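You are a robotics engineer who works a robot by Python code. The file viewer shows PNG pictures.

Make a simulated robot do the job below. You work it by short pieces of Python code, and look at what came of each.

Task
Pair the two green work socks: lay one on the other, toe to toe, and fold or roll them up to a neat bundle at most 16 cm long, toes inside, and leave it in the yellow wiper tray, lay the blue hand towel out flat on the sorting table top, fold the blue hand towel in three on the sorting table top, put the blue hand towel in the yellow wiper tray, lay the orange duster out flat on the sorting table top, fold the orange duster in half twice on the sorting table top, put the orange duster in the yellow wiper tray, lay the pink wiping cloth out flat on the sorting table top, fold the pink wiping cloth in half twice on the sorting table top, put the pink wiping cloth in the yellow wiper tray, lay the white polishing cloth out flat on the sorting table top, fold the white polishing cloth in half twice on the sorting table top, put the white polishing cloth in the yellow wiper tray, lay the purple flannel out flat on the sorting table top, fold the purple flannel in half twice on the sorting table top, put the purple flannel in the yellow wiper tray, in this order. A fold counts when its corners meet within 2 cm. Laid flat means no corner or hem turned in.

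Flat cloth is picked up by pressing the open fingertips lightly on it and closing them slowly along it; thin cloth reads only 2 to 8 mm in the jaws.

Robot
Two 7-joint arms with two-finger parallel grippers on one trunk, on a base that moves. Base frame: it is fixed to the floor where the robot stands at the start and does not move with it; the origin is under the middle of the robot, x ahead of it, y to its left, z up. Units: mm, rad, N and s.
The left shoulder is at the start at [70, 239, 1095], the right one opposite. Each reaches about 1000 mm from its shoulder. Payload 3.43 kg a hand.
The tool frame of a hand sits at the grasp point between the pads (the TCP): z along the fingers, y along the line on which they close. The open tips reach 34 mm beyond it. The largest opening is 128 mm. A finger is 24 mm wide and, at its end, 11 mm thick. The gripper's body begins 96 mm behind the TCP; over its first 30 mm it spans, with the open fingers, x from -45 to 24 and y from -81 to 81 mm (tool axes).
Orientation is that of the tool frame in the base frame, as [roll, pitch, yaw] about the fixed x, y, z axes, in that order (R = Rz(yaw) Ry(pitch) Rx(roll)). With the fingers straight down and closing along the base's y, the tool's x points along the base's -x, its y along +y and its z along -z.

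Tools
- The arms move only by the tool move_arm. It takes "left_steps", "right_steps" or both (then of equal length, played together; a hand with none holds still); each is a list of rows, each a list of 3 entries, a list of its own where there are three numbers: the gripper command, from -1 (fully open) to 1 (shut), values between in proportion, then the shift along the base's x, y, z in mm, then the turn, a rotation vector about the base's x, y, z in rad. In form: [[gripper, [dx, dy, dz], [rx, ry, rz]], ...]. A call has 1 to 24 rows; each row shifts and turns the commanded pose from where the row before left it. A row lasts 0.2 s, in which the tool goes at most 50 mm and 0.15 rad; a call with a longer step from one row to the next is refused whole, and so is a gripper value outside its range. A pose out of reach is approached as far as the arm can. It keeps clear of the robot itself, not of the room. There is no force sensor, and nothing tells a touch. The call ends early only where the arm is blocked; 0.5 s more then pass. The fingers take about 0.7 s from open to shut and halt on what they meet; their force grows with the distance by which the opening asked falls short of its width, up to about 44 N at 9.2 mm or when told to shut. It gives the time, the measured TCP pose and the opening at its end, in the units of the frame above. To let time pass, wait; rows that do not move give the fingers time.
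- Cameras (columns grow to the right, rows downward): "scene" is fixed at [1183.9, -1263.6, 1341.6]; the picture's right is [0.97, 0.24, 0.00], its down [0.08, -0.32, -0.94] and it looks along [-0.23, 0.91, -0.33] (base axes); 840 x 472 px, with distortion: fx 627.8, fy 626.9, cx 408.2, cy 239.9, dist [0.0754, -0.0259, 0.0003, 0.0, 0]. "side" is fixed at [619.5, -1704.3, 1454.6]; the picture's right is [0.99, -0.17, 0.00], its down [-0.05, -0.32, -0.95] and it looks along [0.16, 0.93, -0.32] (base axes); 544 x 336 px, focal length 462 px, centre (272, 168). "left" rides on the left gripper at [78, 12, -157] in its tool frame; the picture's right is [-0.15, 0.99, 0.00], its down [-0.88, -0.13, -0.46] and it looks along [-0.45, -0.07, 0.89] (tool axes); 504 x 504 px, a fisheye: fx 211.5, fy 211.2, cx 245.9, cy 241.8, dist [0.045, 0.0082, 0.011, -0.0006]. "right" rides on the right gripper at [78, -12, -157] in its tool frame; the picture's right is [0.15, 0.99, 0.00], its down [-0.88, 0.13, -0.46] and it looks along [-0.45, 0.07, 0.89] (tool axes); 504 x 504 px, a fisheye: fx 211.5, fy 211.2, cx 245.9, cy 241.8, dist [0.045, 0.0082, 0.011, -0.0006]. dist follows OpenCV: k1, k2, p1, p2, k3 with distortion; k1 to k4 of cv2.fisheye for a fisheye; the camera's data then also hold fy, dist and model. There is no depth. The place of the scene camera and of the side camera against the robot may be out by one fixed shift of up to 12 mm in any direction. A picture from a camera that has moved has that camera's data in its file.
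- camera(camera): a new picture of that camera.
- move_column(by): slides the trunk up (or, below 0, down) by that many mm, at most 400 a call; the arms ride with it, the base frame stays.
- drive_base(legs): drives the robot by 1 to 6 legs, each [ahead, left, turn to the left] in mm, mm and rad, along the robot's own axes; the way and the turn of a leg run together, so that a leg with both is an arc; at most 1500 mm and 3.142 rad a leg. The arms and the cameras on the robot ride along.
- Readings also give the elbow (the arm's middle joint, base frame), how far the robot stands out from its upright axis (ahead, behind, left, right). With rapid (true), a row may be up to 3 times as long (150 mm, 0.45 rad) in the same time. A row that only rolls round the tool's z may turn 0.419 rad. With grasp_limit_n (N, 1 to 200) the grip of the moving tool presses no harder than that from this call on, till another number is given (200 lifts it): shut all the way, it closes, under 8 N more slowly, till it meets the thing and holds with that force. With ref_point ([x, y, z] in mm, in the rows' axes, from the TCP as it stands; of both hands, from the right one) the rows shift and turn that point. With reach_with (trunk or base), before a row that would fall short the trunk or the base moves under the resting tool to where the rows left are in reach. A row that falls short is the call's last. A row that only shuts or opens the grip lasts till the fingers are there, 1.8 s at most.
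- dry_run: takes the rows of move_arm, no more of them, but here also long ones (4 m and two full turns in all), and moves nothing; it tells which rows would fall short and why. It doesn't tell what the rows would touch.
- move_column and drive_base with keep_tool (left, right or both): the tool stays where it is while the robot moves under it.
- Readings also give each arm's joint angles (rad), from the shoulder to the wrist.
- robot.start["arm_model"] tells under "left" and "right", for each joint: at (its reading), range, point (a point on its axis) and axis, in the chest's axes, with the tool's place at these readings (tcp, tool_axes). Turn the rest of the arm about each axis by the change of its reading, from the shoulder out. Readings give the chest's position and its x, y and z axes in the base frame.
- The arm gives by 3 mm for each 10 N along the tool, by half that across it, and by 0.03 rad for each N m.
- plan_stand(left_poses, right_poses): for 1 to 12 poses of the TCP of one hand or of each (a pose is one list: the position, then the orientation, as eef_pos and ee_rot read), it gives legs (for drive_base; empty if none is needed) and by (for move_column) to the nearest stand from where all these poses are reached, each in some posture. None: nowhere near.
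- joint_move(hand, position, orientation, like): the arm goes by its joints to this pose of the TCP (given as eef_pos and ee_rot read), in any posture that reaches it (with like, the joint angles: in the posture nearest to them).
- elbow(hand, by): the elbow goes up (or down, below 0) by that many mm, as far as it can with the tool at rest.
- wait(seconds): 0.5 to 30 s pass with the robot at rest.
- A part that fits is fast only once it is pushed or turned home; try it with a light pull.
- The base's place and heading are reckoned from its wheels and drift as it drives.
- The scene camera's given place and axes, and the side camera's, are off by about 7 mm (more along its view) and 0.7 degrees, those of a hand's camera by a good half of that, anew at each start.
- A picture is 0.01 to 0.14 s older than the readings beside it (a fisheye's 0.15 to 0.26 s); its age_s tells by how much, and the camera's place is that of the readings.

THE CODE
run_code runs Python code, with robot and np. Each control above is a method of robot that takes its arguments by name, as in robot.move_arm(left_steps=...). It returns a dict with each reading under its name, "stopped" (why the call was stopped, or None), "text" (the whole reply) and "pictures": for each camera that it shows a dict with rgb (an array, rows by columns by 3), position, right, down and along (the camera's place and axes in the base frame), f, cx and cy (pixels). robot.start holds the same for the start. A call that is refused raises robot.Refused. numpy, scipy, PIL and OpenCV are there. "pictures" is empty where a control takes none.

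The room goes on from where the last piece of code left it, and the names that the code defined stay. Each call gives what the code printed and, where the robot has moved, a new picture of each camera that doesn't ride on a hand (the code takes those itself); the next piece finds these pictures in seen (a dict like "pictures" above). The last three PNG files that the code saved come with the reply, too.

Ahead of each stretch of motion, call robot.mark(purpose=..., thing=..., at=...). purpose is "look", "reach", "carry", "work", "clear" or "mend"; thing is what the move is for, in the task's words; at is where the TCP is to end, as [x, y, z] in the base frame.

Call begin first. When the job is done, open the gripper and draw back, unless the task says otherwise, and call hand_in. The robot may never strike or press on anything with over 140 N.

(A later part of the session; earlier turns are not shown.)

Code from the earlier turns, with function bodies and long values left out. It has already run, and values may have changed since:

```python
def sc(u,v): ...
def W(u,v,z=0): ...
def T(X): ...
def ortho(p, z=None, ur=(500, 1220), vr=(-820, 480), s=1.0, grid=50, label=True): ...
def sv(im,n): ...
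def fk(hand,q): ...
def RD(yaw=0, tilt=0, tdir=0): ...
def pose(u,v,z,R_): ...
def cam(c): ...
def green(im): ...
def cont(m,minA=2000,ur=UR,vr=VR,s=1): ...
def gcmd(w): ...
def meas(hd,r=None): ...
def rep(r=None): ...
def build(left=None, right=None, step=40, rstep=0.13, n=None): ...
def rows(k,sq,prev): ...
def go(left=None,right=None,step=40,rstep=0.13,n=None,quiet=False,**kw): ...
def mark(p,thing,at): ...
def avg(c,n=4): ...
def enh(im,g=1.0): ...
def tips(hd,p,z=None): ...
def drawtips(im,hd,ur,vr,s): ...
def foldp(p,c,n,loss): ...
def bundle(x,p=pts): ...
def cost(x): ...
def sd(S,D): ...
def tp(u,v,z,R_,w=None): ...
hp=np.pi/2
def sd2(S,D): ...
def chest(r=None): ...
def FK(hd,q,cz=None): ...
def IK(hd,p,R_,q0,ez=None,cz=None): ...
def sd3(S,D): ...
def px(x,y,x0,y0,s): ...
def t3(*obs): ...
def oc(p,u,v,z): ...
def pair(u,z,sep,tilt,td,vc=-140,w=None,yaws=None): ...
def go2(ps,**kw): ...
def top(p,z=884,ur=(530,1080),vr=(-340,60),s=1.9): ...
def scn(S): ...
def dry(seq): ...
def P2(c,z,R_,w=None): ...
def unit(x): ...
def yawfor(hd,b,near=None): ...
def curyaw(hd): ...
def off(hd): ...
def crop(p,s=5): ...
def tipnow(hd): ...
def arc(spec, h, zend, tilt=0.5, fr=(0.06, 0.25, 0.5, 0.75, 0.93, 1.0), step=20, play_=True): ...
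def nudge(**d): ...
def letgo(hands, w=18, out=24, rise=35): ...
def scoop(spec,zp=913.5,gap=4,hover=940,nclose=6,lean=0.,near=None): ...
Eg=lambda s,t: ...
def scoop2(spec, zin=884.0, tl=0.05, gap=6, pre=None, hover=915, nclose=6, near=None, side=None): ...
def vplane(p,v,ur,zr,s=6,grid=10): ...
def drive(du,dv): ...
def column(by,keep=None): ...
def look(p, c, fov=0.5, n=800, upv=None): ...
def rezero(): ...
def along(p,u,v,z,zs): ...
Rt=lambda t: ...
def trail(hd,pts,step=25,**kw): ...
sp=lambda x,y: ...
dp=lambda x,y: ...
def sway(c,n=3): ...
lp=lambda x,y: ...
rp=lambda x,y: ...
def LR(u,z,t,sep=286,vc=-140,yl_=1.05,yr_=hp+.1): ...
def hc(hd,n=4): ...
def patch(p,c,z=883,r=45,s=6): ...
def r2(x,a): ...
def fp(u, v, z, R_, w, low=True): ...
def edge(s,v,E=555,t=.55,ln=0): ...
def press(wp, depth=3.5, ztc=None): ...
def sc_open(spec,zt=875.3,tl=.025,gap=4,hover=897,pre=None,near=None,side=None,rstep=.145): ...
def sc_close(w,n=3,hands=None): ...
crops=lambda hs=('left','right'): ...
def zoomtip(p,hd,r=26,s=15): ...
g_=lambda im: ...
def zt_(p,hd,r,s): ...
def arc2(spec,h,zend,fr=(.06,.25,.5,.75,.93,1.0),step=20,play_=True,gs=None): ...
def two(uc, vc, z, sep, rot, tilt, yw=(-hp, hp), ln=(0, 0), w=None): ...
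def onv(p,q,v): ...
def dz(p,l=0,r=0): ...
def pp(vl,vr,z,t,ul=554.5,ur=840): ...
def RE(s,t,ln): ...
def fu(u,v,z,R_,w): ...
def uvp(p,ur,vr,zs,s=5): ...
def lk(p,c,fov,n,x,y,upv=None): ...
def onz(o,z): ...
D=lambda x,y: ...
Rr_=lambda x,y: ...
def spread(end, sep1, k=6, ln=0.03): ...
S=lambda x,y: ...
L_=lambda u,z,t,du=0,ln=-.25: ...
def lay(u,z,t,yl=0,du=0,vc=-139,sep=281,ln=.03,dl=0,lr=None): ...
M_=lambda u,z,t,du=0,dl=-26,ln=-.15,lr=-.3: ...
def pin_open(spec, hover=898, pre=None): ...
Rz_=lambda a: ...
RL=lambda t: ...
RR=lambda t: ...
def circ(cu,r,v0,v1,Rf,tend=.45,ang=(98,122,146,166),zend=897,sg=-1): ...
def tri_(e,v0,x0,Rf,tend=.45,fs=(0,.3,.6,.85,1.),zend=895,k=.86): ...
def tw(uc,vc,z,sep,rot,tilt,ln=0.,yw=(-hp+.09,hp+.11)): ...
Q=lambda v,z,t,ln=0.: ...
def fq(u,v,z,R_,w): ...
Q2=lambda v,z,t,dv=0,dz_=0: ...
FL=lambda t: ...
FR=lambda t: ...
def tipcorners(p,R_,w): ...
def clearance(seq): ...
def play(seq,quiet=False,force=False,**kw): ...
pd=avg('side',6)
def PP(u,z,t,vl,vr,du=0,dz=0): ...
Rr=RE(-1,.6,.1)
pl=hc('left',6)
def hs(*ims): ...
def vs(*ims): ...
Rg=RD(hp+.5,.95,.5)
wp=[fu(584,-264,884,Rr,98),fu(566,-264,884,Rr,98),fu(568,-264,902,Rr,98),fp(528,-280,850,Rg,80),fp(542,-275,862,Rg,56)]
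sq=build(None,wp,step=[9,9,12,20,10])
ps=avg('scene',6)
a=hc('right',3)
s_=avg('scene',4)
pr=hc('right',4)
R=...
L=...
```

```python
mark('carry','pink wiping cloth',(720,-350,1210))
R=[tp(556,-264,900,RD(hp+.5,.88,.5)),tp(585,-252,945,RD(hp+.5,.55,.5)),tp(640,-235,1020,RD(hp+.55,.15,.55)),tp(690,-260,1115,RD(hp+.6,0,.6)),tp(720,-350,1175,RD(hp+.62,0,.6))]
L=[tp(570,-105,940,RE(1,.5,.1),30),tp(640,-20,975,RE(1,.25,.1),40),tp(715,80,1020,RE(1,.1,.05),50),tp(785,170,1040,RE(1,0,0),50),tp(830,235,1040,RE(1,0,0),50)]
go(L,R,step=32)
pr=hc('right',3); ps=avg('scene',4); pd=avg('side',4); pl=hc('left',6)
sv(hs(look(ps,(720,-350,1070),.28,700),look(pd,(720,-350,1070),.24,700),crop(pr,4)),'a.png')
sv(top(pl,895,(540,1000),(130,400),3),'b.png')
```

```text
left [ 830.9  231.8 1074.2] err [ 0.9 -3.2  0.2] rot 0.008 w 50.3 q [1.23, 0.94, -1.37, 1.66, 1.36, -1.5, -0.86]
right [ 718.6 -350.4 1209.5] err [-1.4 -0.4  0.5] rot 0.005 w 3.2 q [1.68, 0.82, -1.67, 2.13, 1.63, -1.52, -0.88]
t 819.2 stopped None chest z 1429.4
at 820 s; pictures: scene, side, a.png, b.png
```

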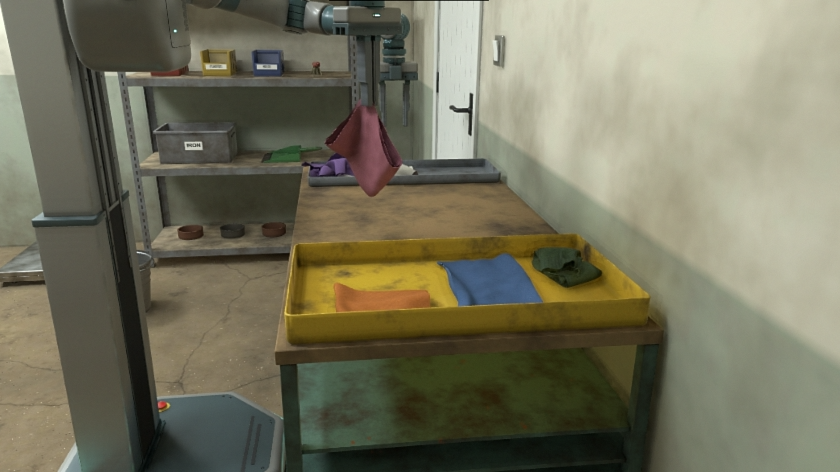

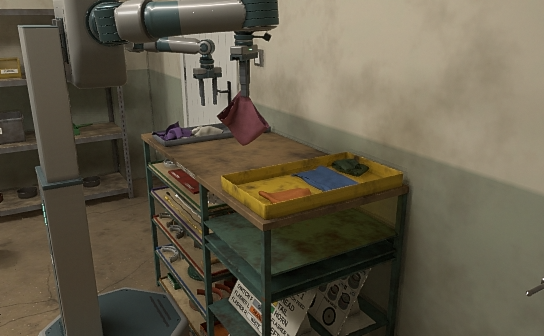

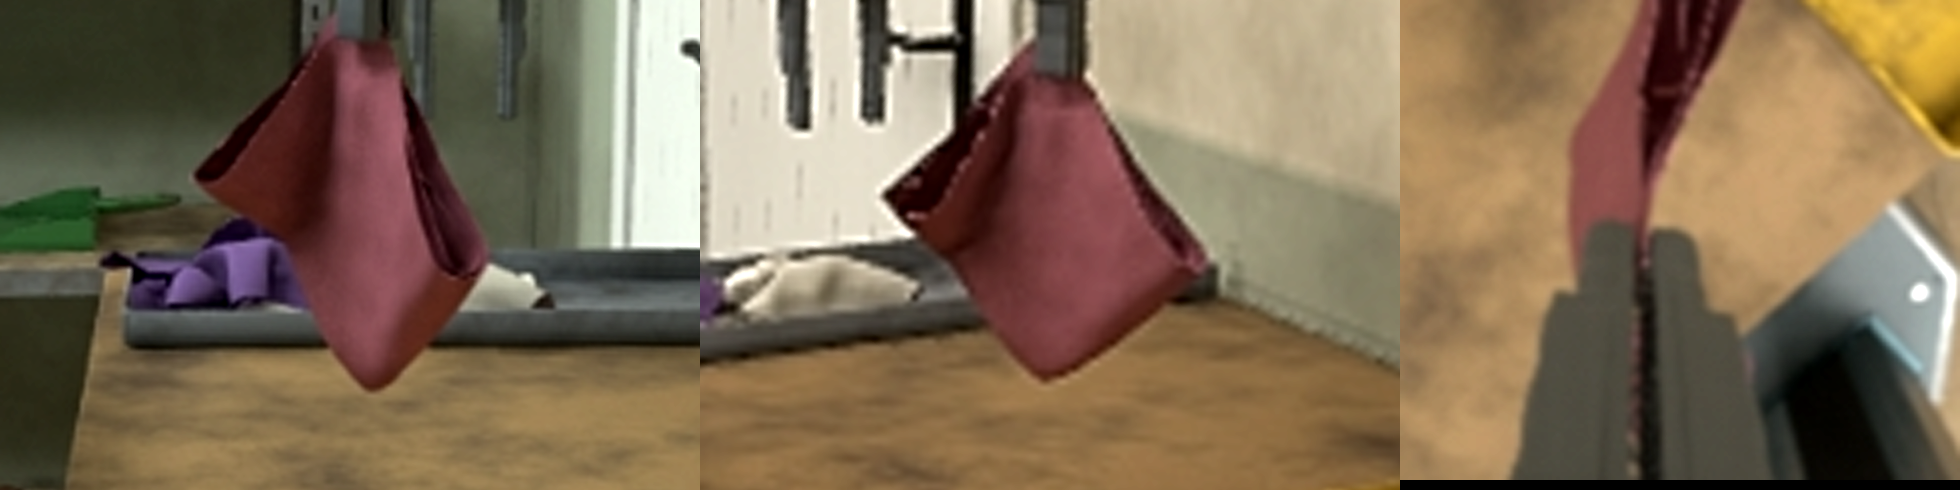

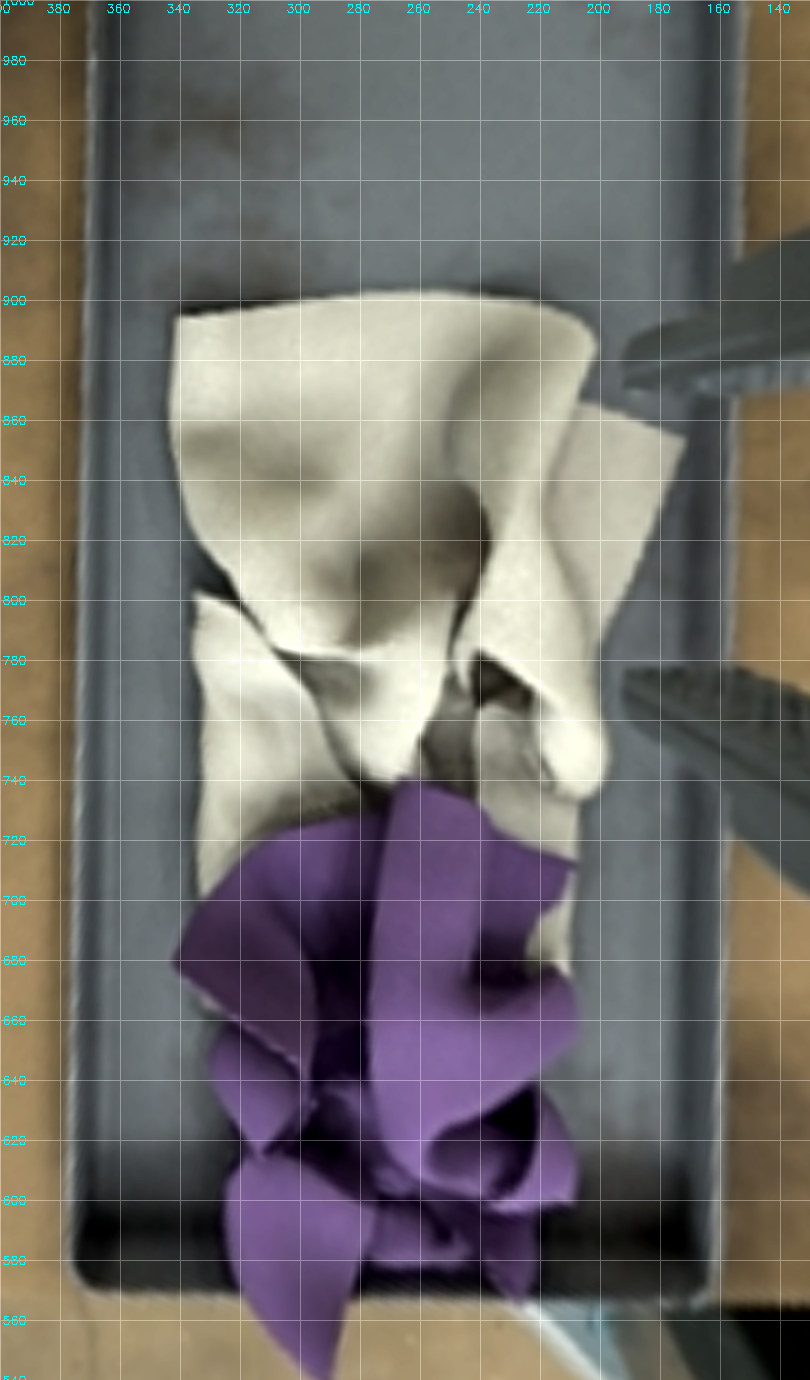

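```python
c=(720,-350,1070)
for nm,a,b in (('low',(372,390),(345,382)),('left',(195,178),(183,195)),('right',(485,262),(510,265)),('grip',(365,38),(360,78))):
    print(nm,t3(lk(ps,c,.28,700,*a),lk(pd,c,.24,700,*b)))
sv(hs(top(pr,890,(560,900),(-780,-420),2.4),look(ps,(720,-620,890),.35,800)),'a.png')
```

```text
low (array([ 733.9, -316.9,  979.9]), [2.9, 2.9])
left (array([ 640.8, -291.1, 1095.4]), [0.6, 0.6])
right (array([ 780.7, -430.2, 1073. ]), [4.7, 4.7])
grip (array([ 727.3, -349.6, 1172.2]), [4.8, 4.8])
at 820 s; pictures: a.png
```

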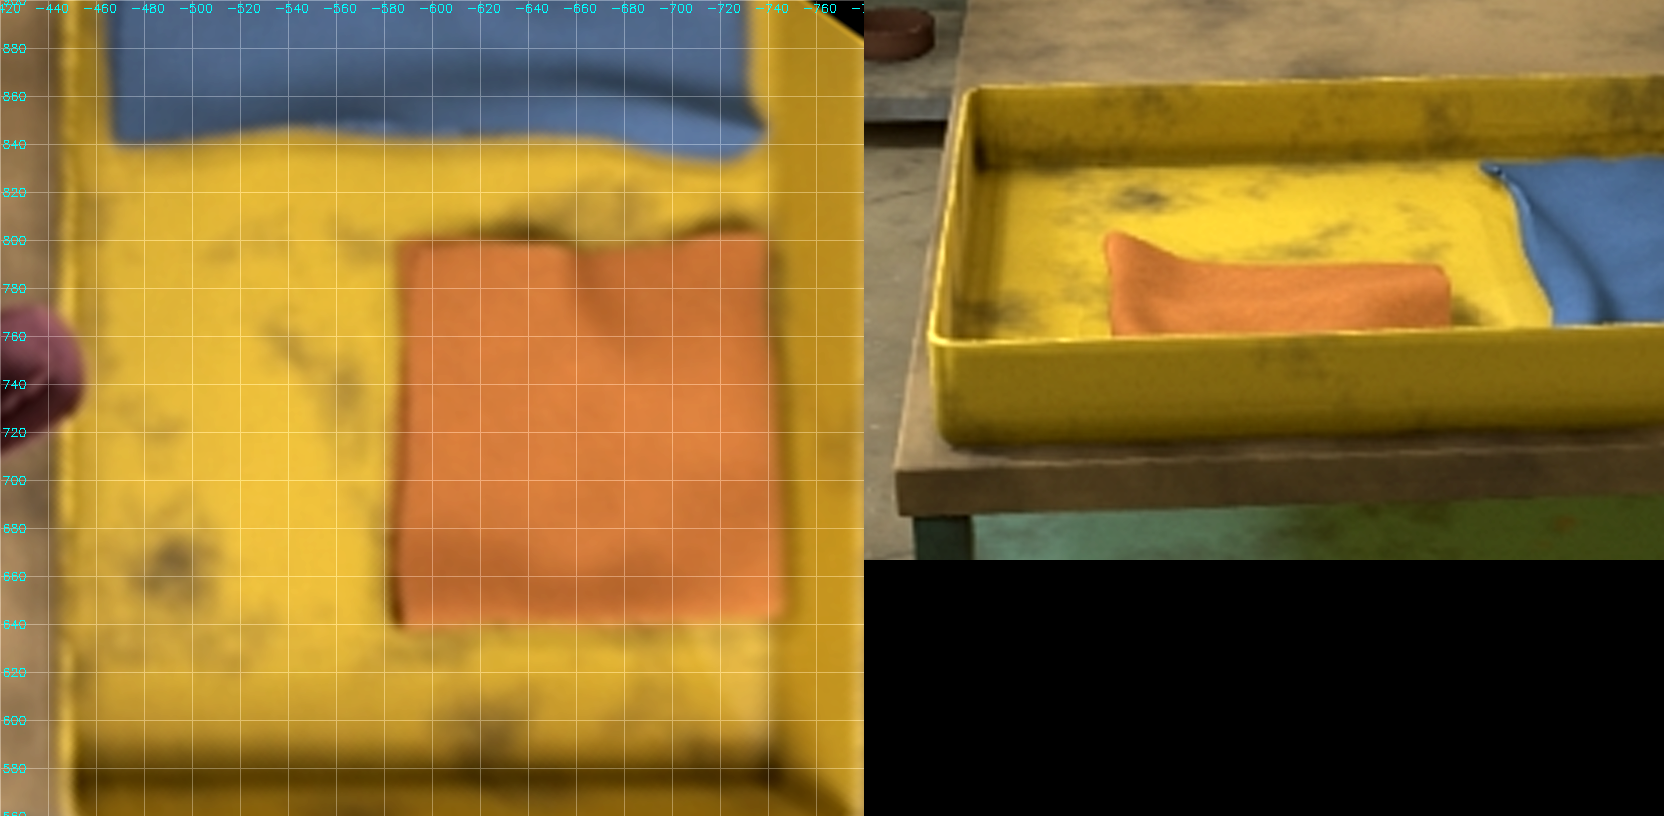

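```python
mark('carry','pink wiping cloth',(663,-645,942))
Rt=lambda t:RD(hp+.62,t,.62)
R=[tp(770,-450,1165,Rt(0)),tp(815,-522,1140,Rt(0)),tp(824,-530,1090,Rt(0.02)),tp(800,-548,1052,Rt(.1)),tp(760,-576,1003,Rt(.25)),tp(718,-606,955,Rt(.42)),tp(680,-633,914,Rt(.58))]
go(None,R,step=[34,30,20,14,16,16,14])
pr=hc('right',4); ps=avg('scene',4)
sv(hs(top(pr,895,(600,880),(-720,-440),3),look(ps,(740,-580,900),.3,800)),'a.png')
```

```text
left [ 831.2  231.4 1074.5] err [ 1.2 -3.6  0.5] rot 0.008 w 50.3 q [1.23, 0.94, -1.37, 1.65, 1.36, -1.49, -0.86]
right [ 664.8 -643.   941.9] err [-0.   0.9 -0.5] rot 0.008 w 3.2 q [1.01, 1.48, -1.85, 1.83, 1.54, -0.23, -1.98]
t 827.3 stopped None chest z 1431.7
at 827 s; pictures: scene, side, a.png
```

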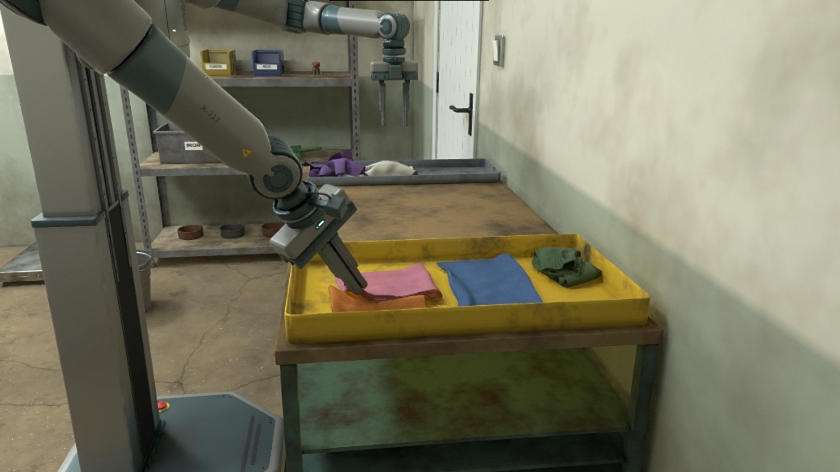

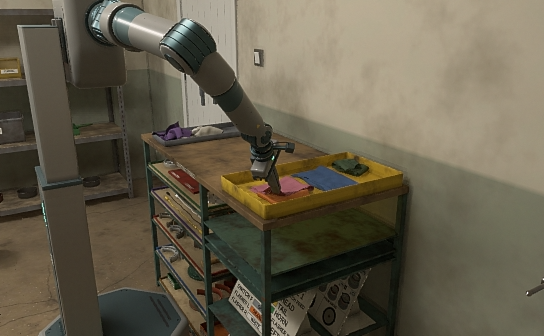

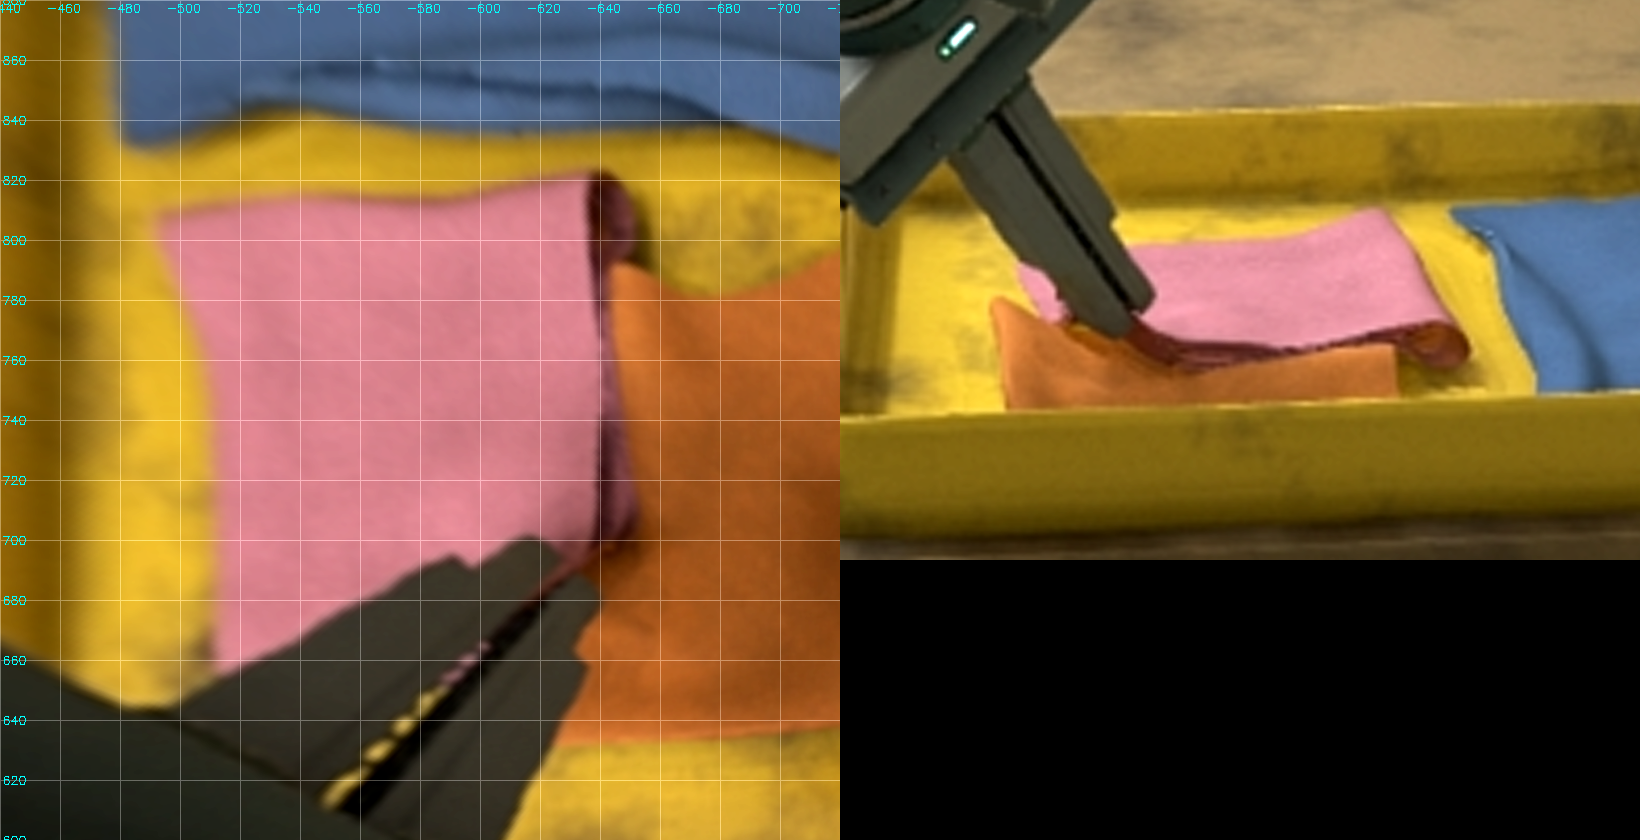

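```python
go(None,[tp(675,-637,907,Rt(.6))],step=6,quiet=True)
mark('clear','pink wiping cloth',(650,-650,990))
letgo(['right'],w=30,out=17,rise=42)
pr=hc('right',6); ps=avg('scene',6)
sv(hs(top(pr,899,(600,880),(-770,-440),2.8),vs(look(ps,(740,-580,900),.25,700),look(pr,(665,-645,900),.3,450))),'a.png')
```

```text
at 830 s; pictures: scene, side, a.png
```

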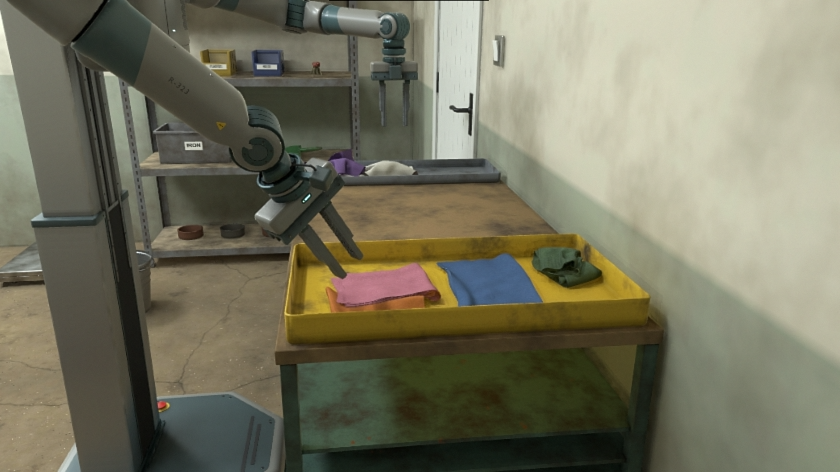

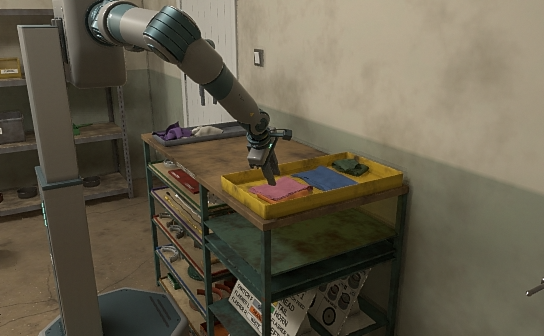

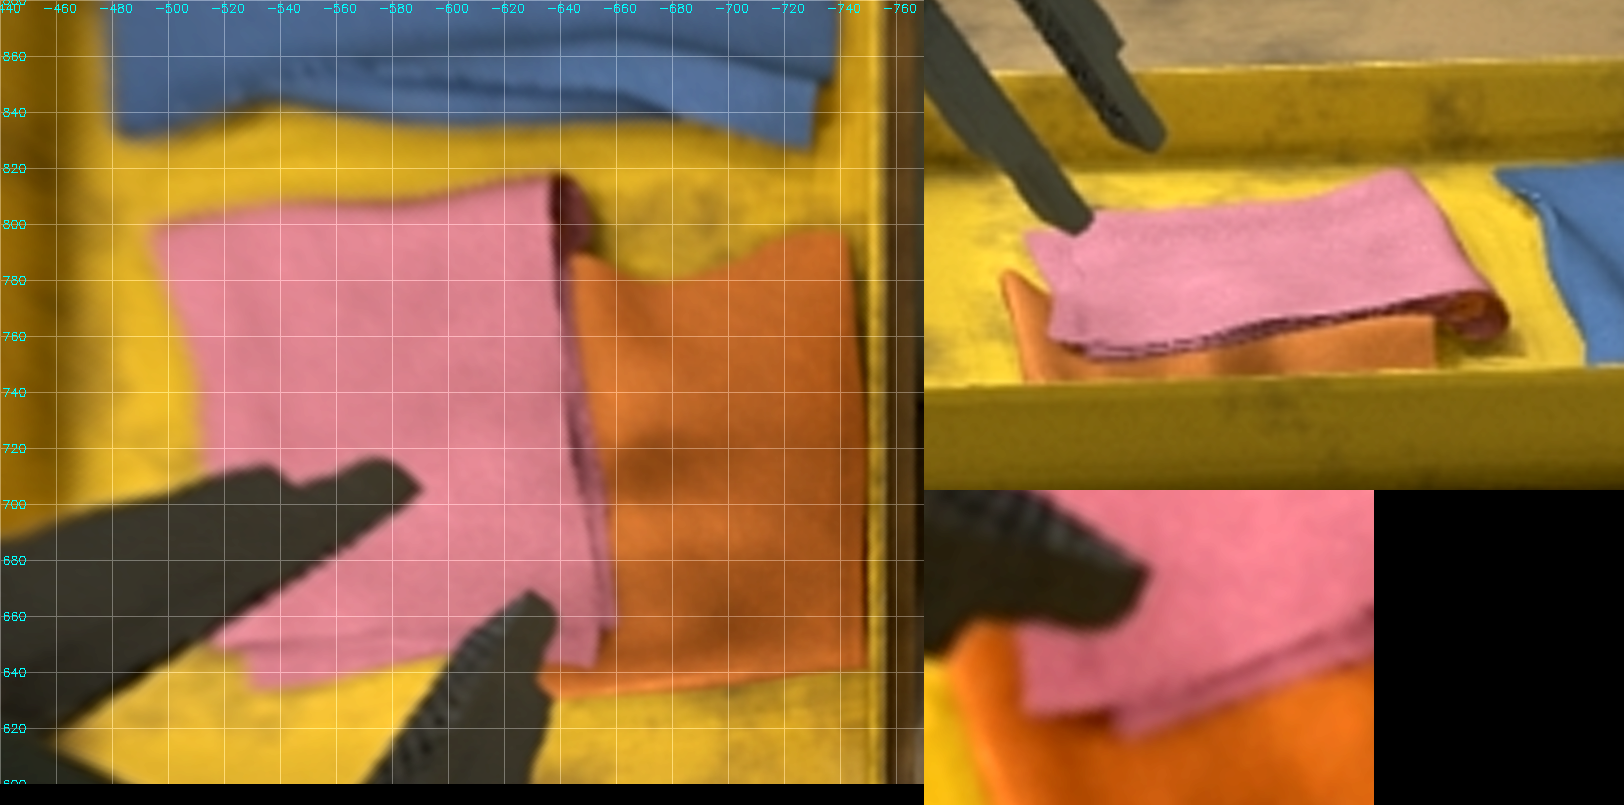

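```python
mark('clear','pink wiping cloth',(680,-470,1010))
go(None,[tp(672,-560,965,RD(hp+.3,.3,.3),50),tp(690,-465,978,RD(hp,.05,0),50)],step=35)
pr=hc('right',8); ps=avg('scene',8)
print(T(pr['position']))
sv(hs(top(pr,892,(600,850),(-700,-450),3.2),vs(look(ps,(650,-540,895),.08,600),look(pr,(645,-520,892),.3,600))),'a.png')
```

```text
left [ 831.3  232.  1074.2] err [ 1.3 -3.   0.2] rot 0.008 w 50.3 q [1.23, 0.94, -1.37, 1.66, 1.36, -1.49, -0.86]
right [ 690.  -464.  1011.1] err [ 1.7  1.  -0.9] rot 0.011 w 50.1 q [1.23, 1.06, -1.69, 2.11, 1.16, -1.29, -0.47]
t 832.9 stopped None chest z 1429.3
[ 695.45596937 -547.11026656 1170.3       ]
at 833 s; pictures: scene, side, a.png
```

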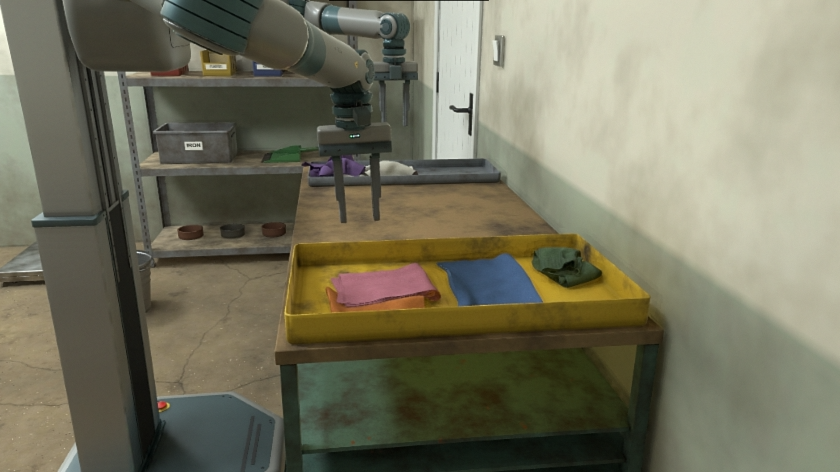

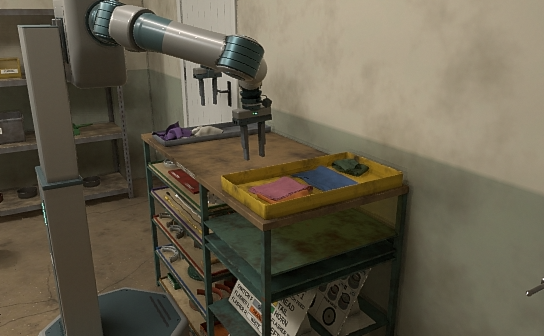

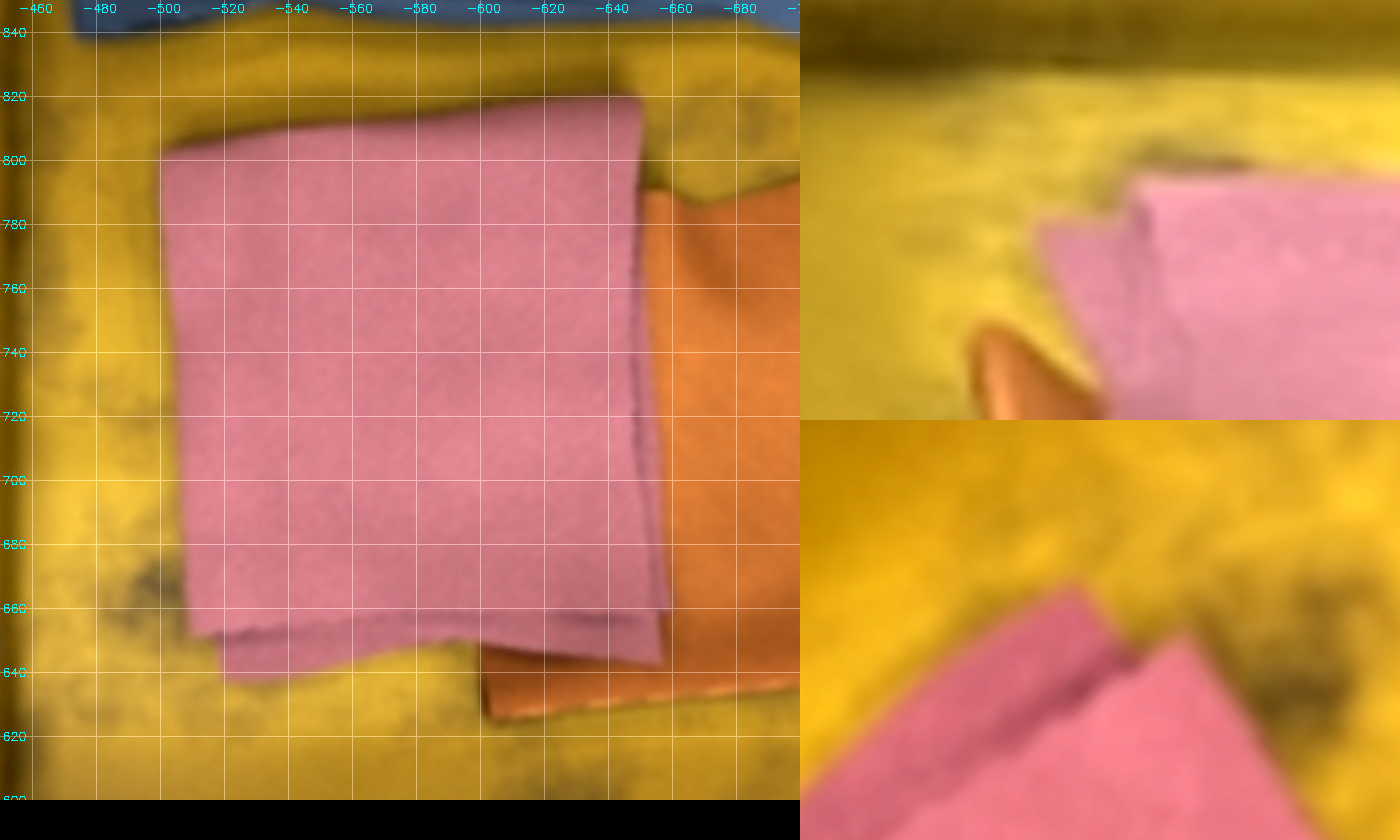

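```python
pl=hc('left',10); ps=avg('scene',10); pd=avg('side',10); plA=pl
print(T(pl['position']))
sv(enh(ortho(pl,890,(700,930),(150,370),5,grid=20),1.6),'a.png')
sv(vs(look(ps,(760,260,910),.2,1400)[250:750],look(pd,(760,260,910),.2,1400)[250:750]),'b.png')
```

```text
[ 840.43572824  311.74253997 1231.09600001]
at 833 s; pictures: a.png, b.png
```

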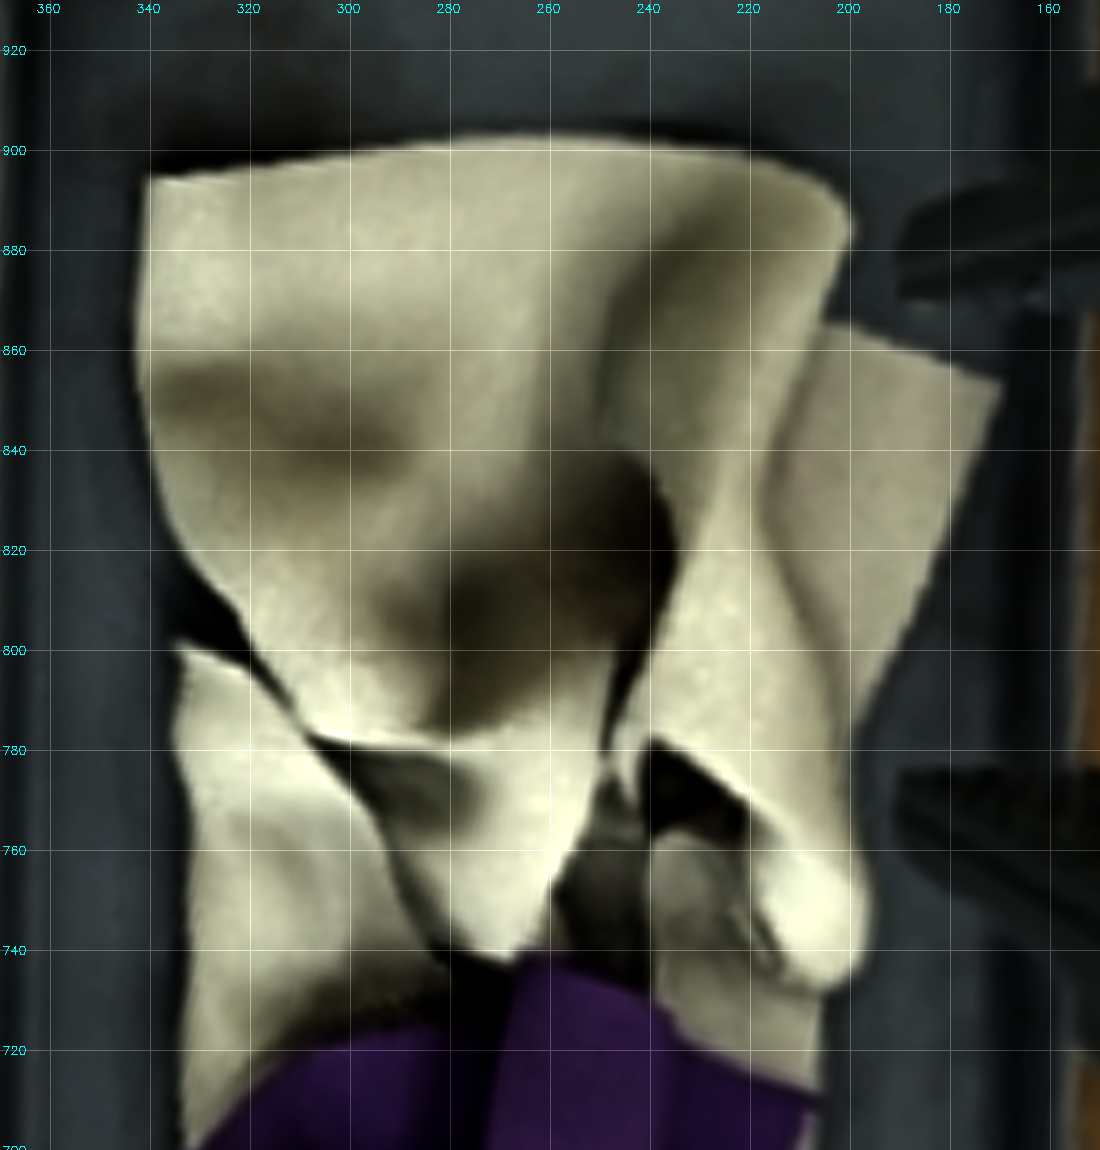

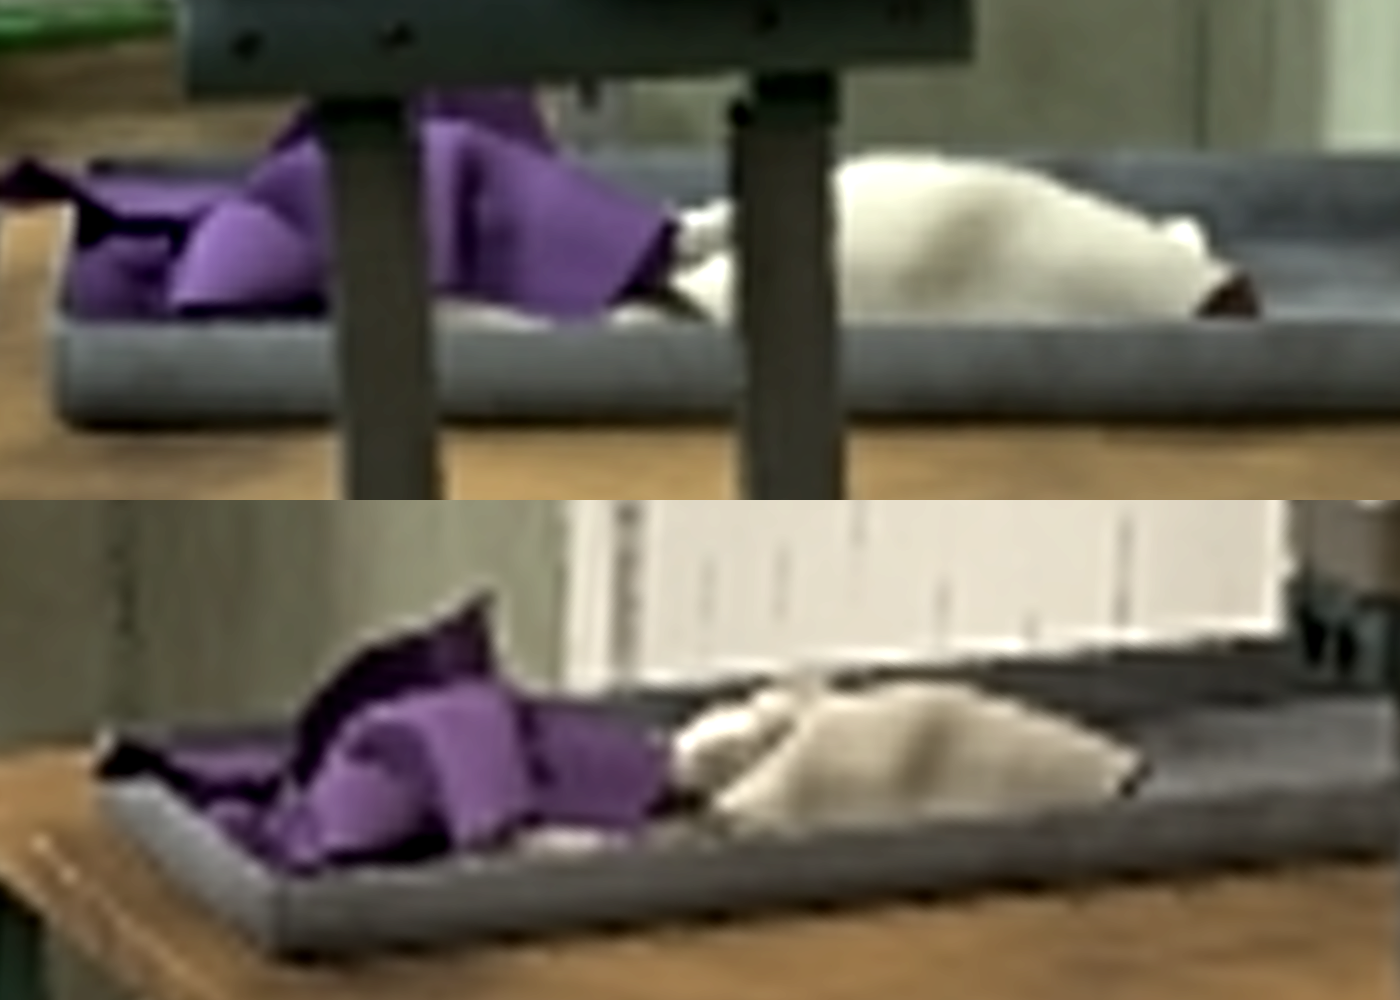

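```python
mark('reach','white polishing cloth',(830,196,985))
L=[tp(830,225,1015,RD(-.65),48),tp(830,210,985,RD(.3),48),tp(830,197,952,RD(1.2),48)]
R=[tp(700,-420,995,RD(hp,.2,1.3),40),tp(730,-360,1010,RD(1.6,.45,1.5),36),tp(760,-300,1020,RD(1.6,.7,1.6),34)]
go(L,R,rstep=.145)
pl=hc('left',8); plB=pl; print(T(pl['position']))
sv(hs(enh(ortho(pl,887,(740,920),(140,300),5,grid=10),1.4),look(pl,(850,230,900),.9,800)),'a.png')
```

```text
left [830.5 196.4 985.6] err [ 0.5 -0.6 -0.4] rot 0.006 w 48.4 q [0.98, 0.81, -1.2, 1.57, 1.18, -1.49, 1.9]
right [ 762.2 -321.7 1046.1] err [1.6 0.2 0.1] rot 0.011 w 34.6 q [1.12, 0.94, -1.5, 1.8, 1.82, -0.88, -1.0]
t 838.2 stopped None chest z 1430.2
[ 793.32239     127.56150401 1143.401     ]
at 838 s; pictures: scene, side, a.png
```

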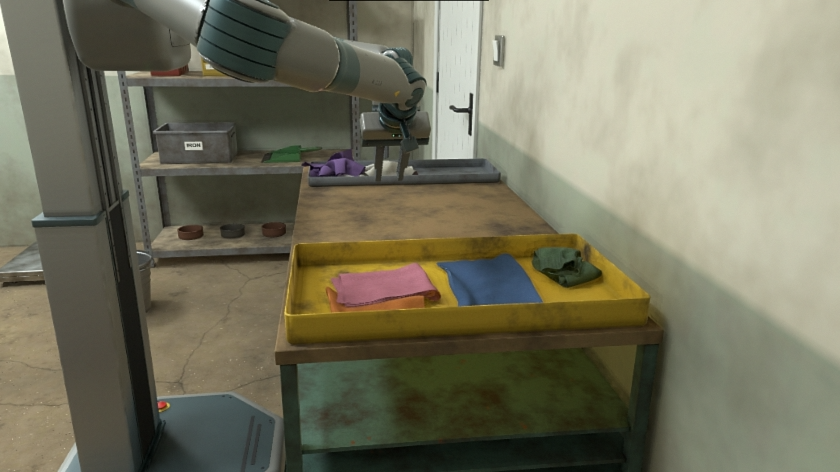

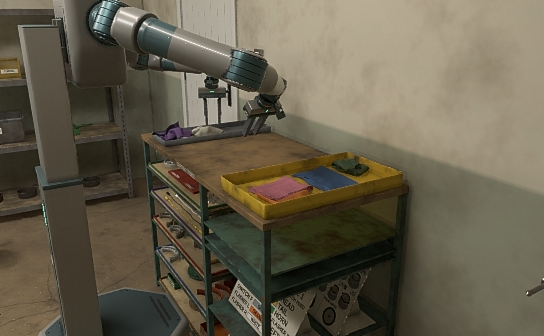

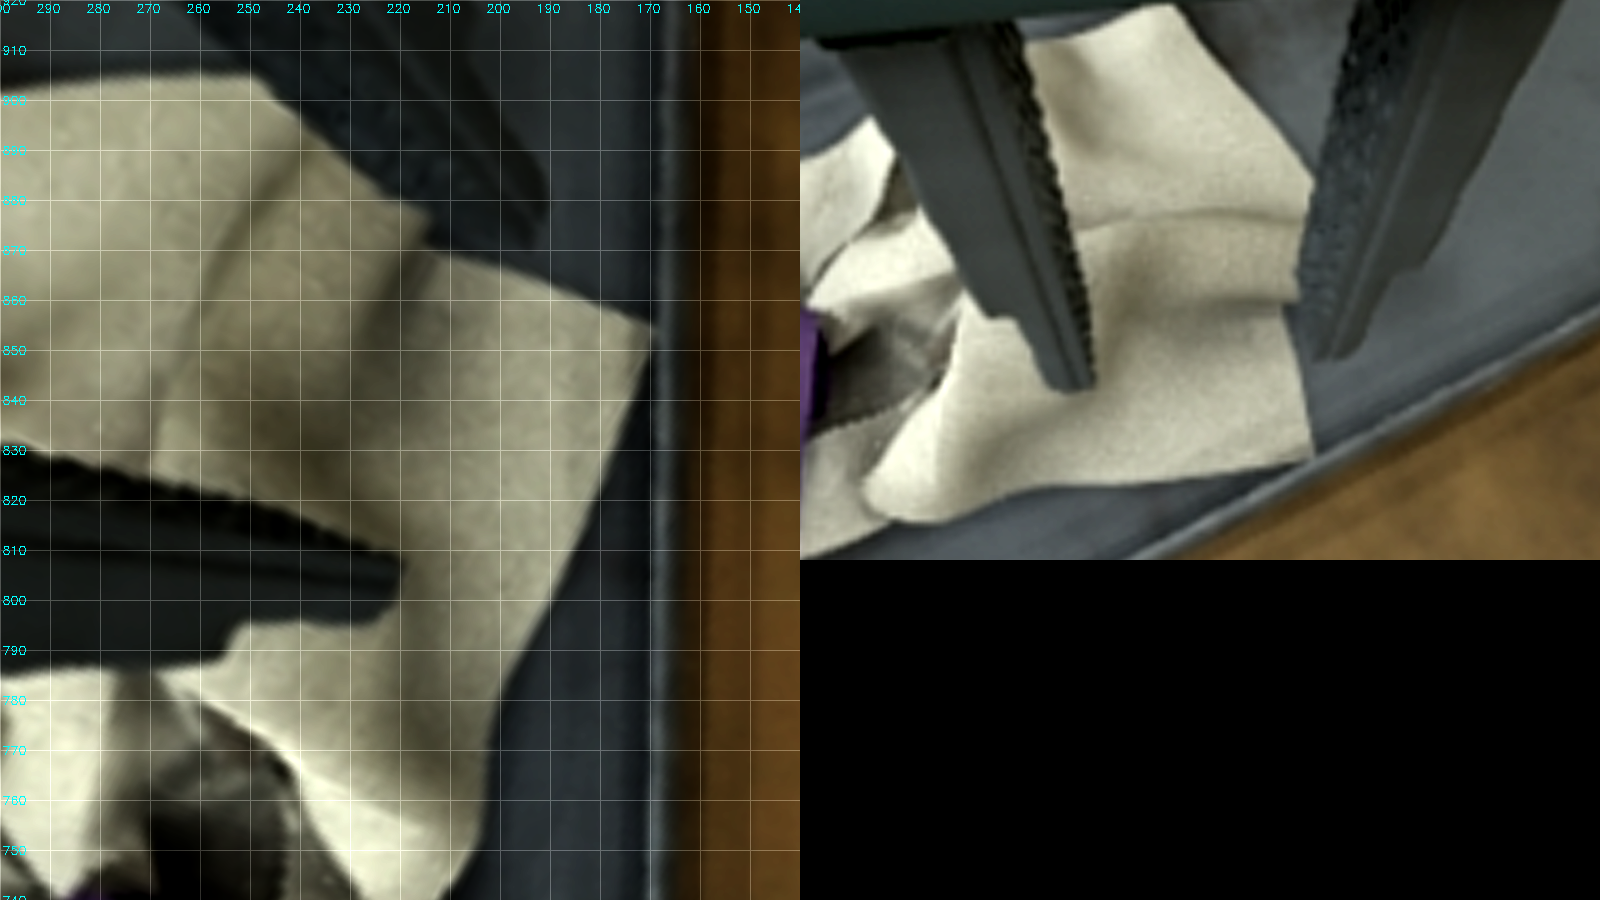

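```python
mark('reach','white polishing cloth',(810,205,916))
Rw=RD(1.19)
pin_open({'left':((860.1,183.9),(-.92,.39),7,55,882,Rw)},hover=897)
a=hc('left',3)
sc_close(24,3); b=hc('left',2); sc_close(0,4)
c_=hc('left',3)
sv(hs(look(a,(835,195,890),.6,650),look(b,(835,195,890),.6,650),look(c_,(835,195,890),.6,650)),'a.png')
```

```text
{'left': array([ 1.1, -0.3,  3.7])}
z,w {'left': (np.float64(919.1), 23.4)}
z,w {'left': (np.float64(919.9), 2.1)}
at 842 s; pictures: scene, side, a.png
```

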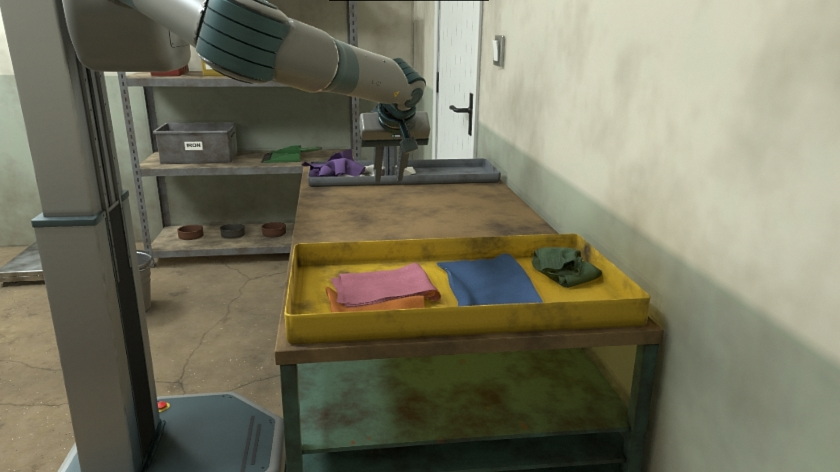

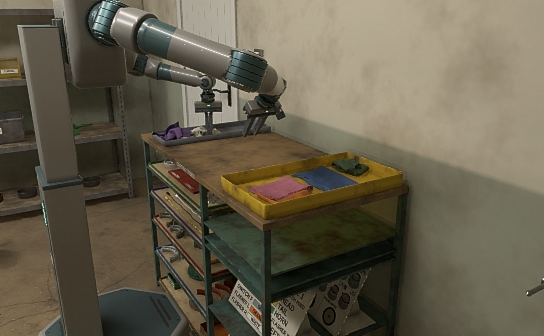

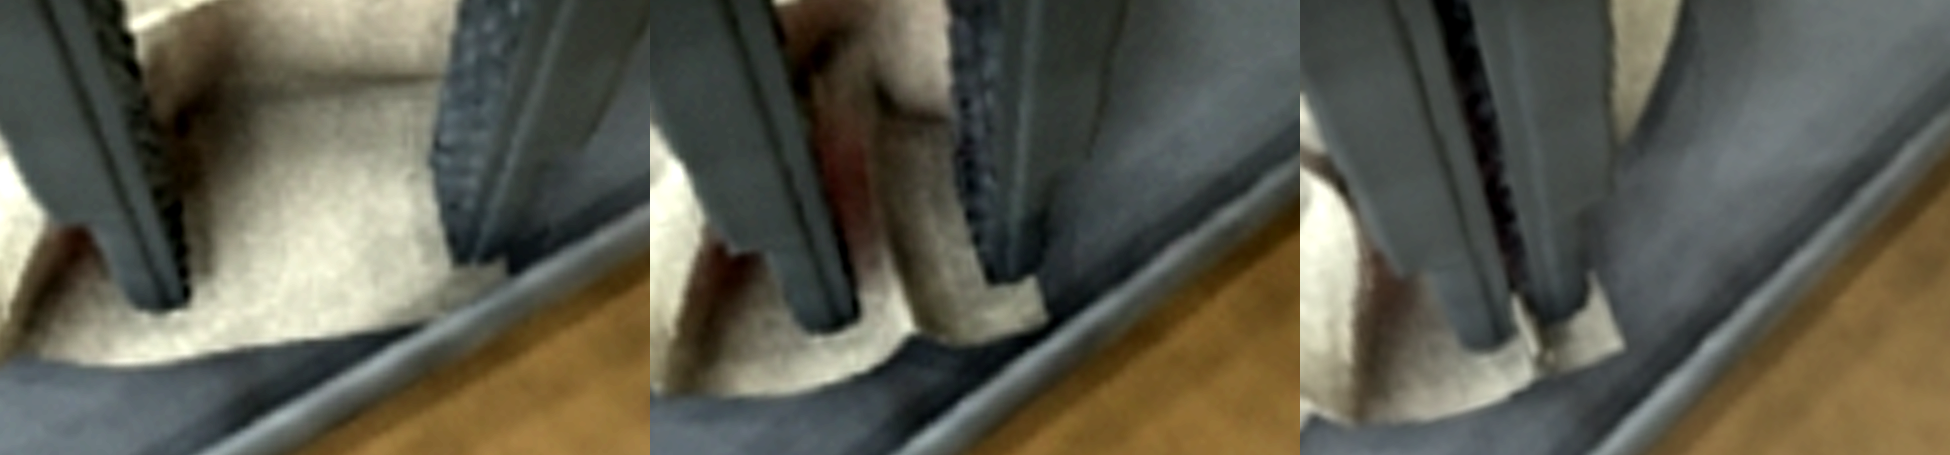

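```python
mark('carry','white polishing cloth',(870,170,1250))
go([tp(822,205,925,Rw),tp(870,205,1020,RD(.9)),tp(895,195,1120,RD(.3)),tp(880,175,1215,RD(-.35))],None,step=[14,28,28,28],rstep=.145)
ps=avg('scene',3); pd=avg('side',3); pl=hc('left',3)
sv(hs(look(ps,(780,220,1040),.4,700),look(pd,(780,220,1040),.35,700),pl['rgb']),'a.png')
```

```text
left [ 880.9  175.  1248.6] err [ 0.9 -0.  -0.4] rot 0.005 w 2.1 q [1.49, 0.77, -1.28, 1.54, 1.5, -1.8, 0.4]
right [ 760.9 -321.8 1045.1] err [ 0.3  0.1 -0.9] rot 0.012 w 34.6 q [1.12, 0.95, -1.5, 1.81, 1.82, -0.88, -1.0]
t 846.2 stopped None chest z 1428.4
at 847 s; pictures: scene, side, a.png
```

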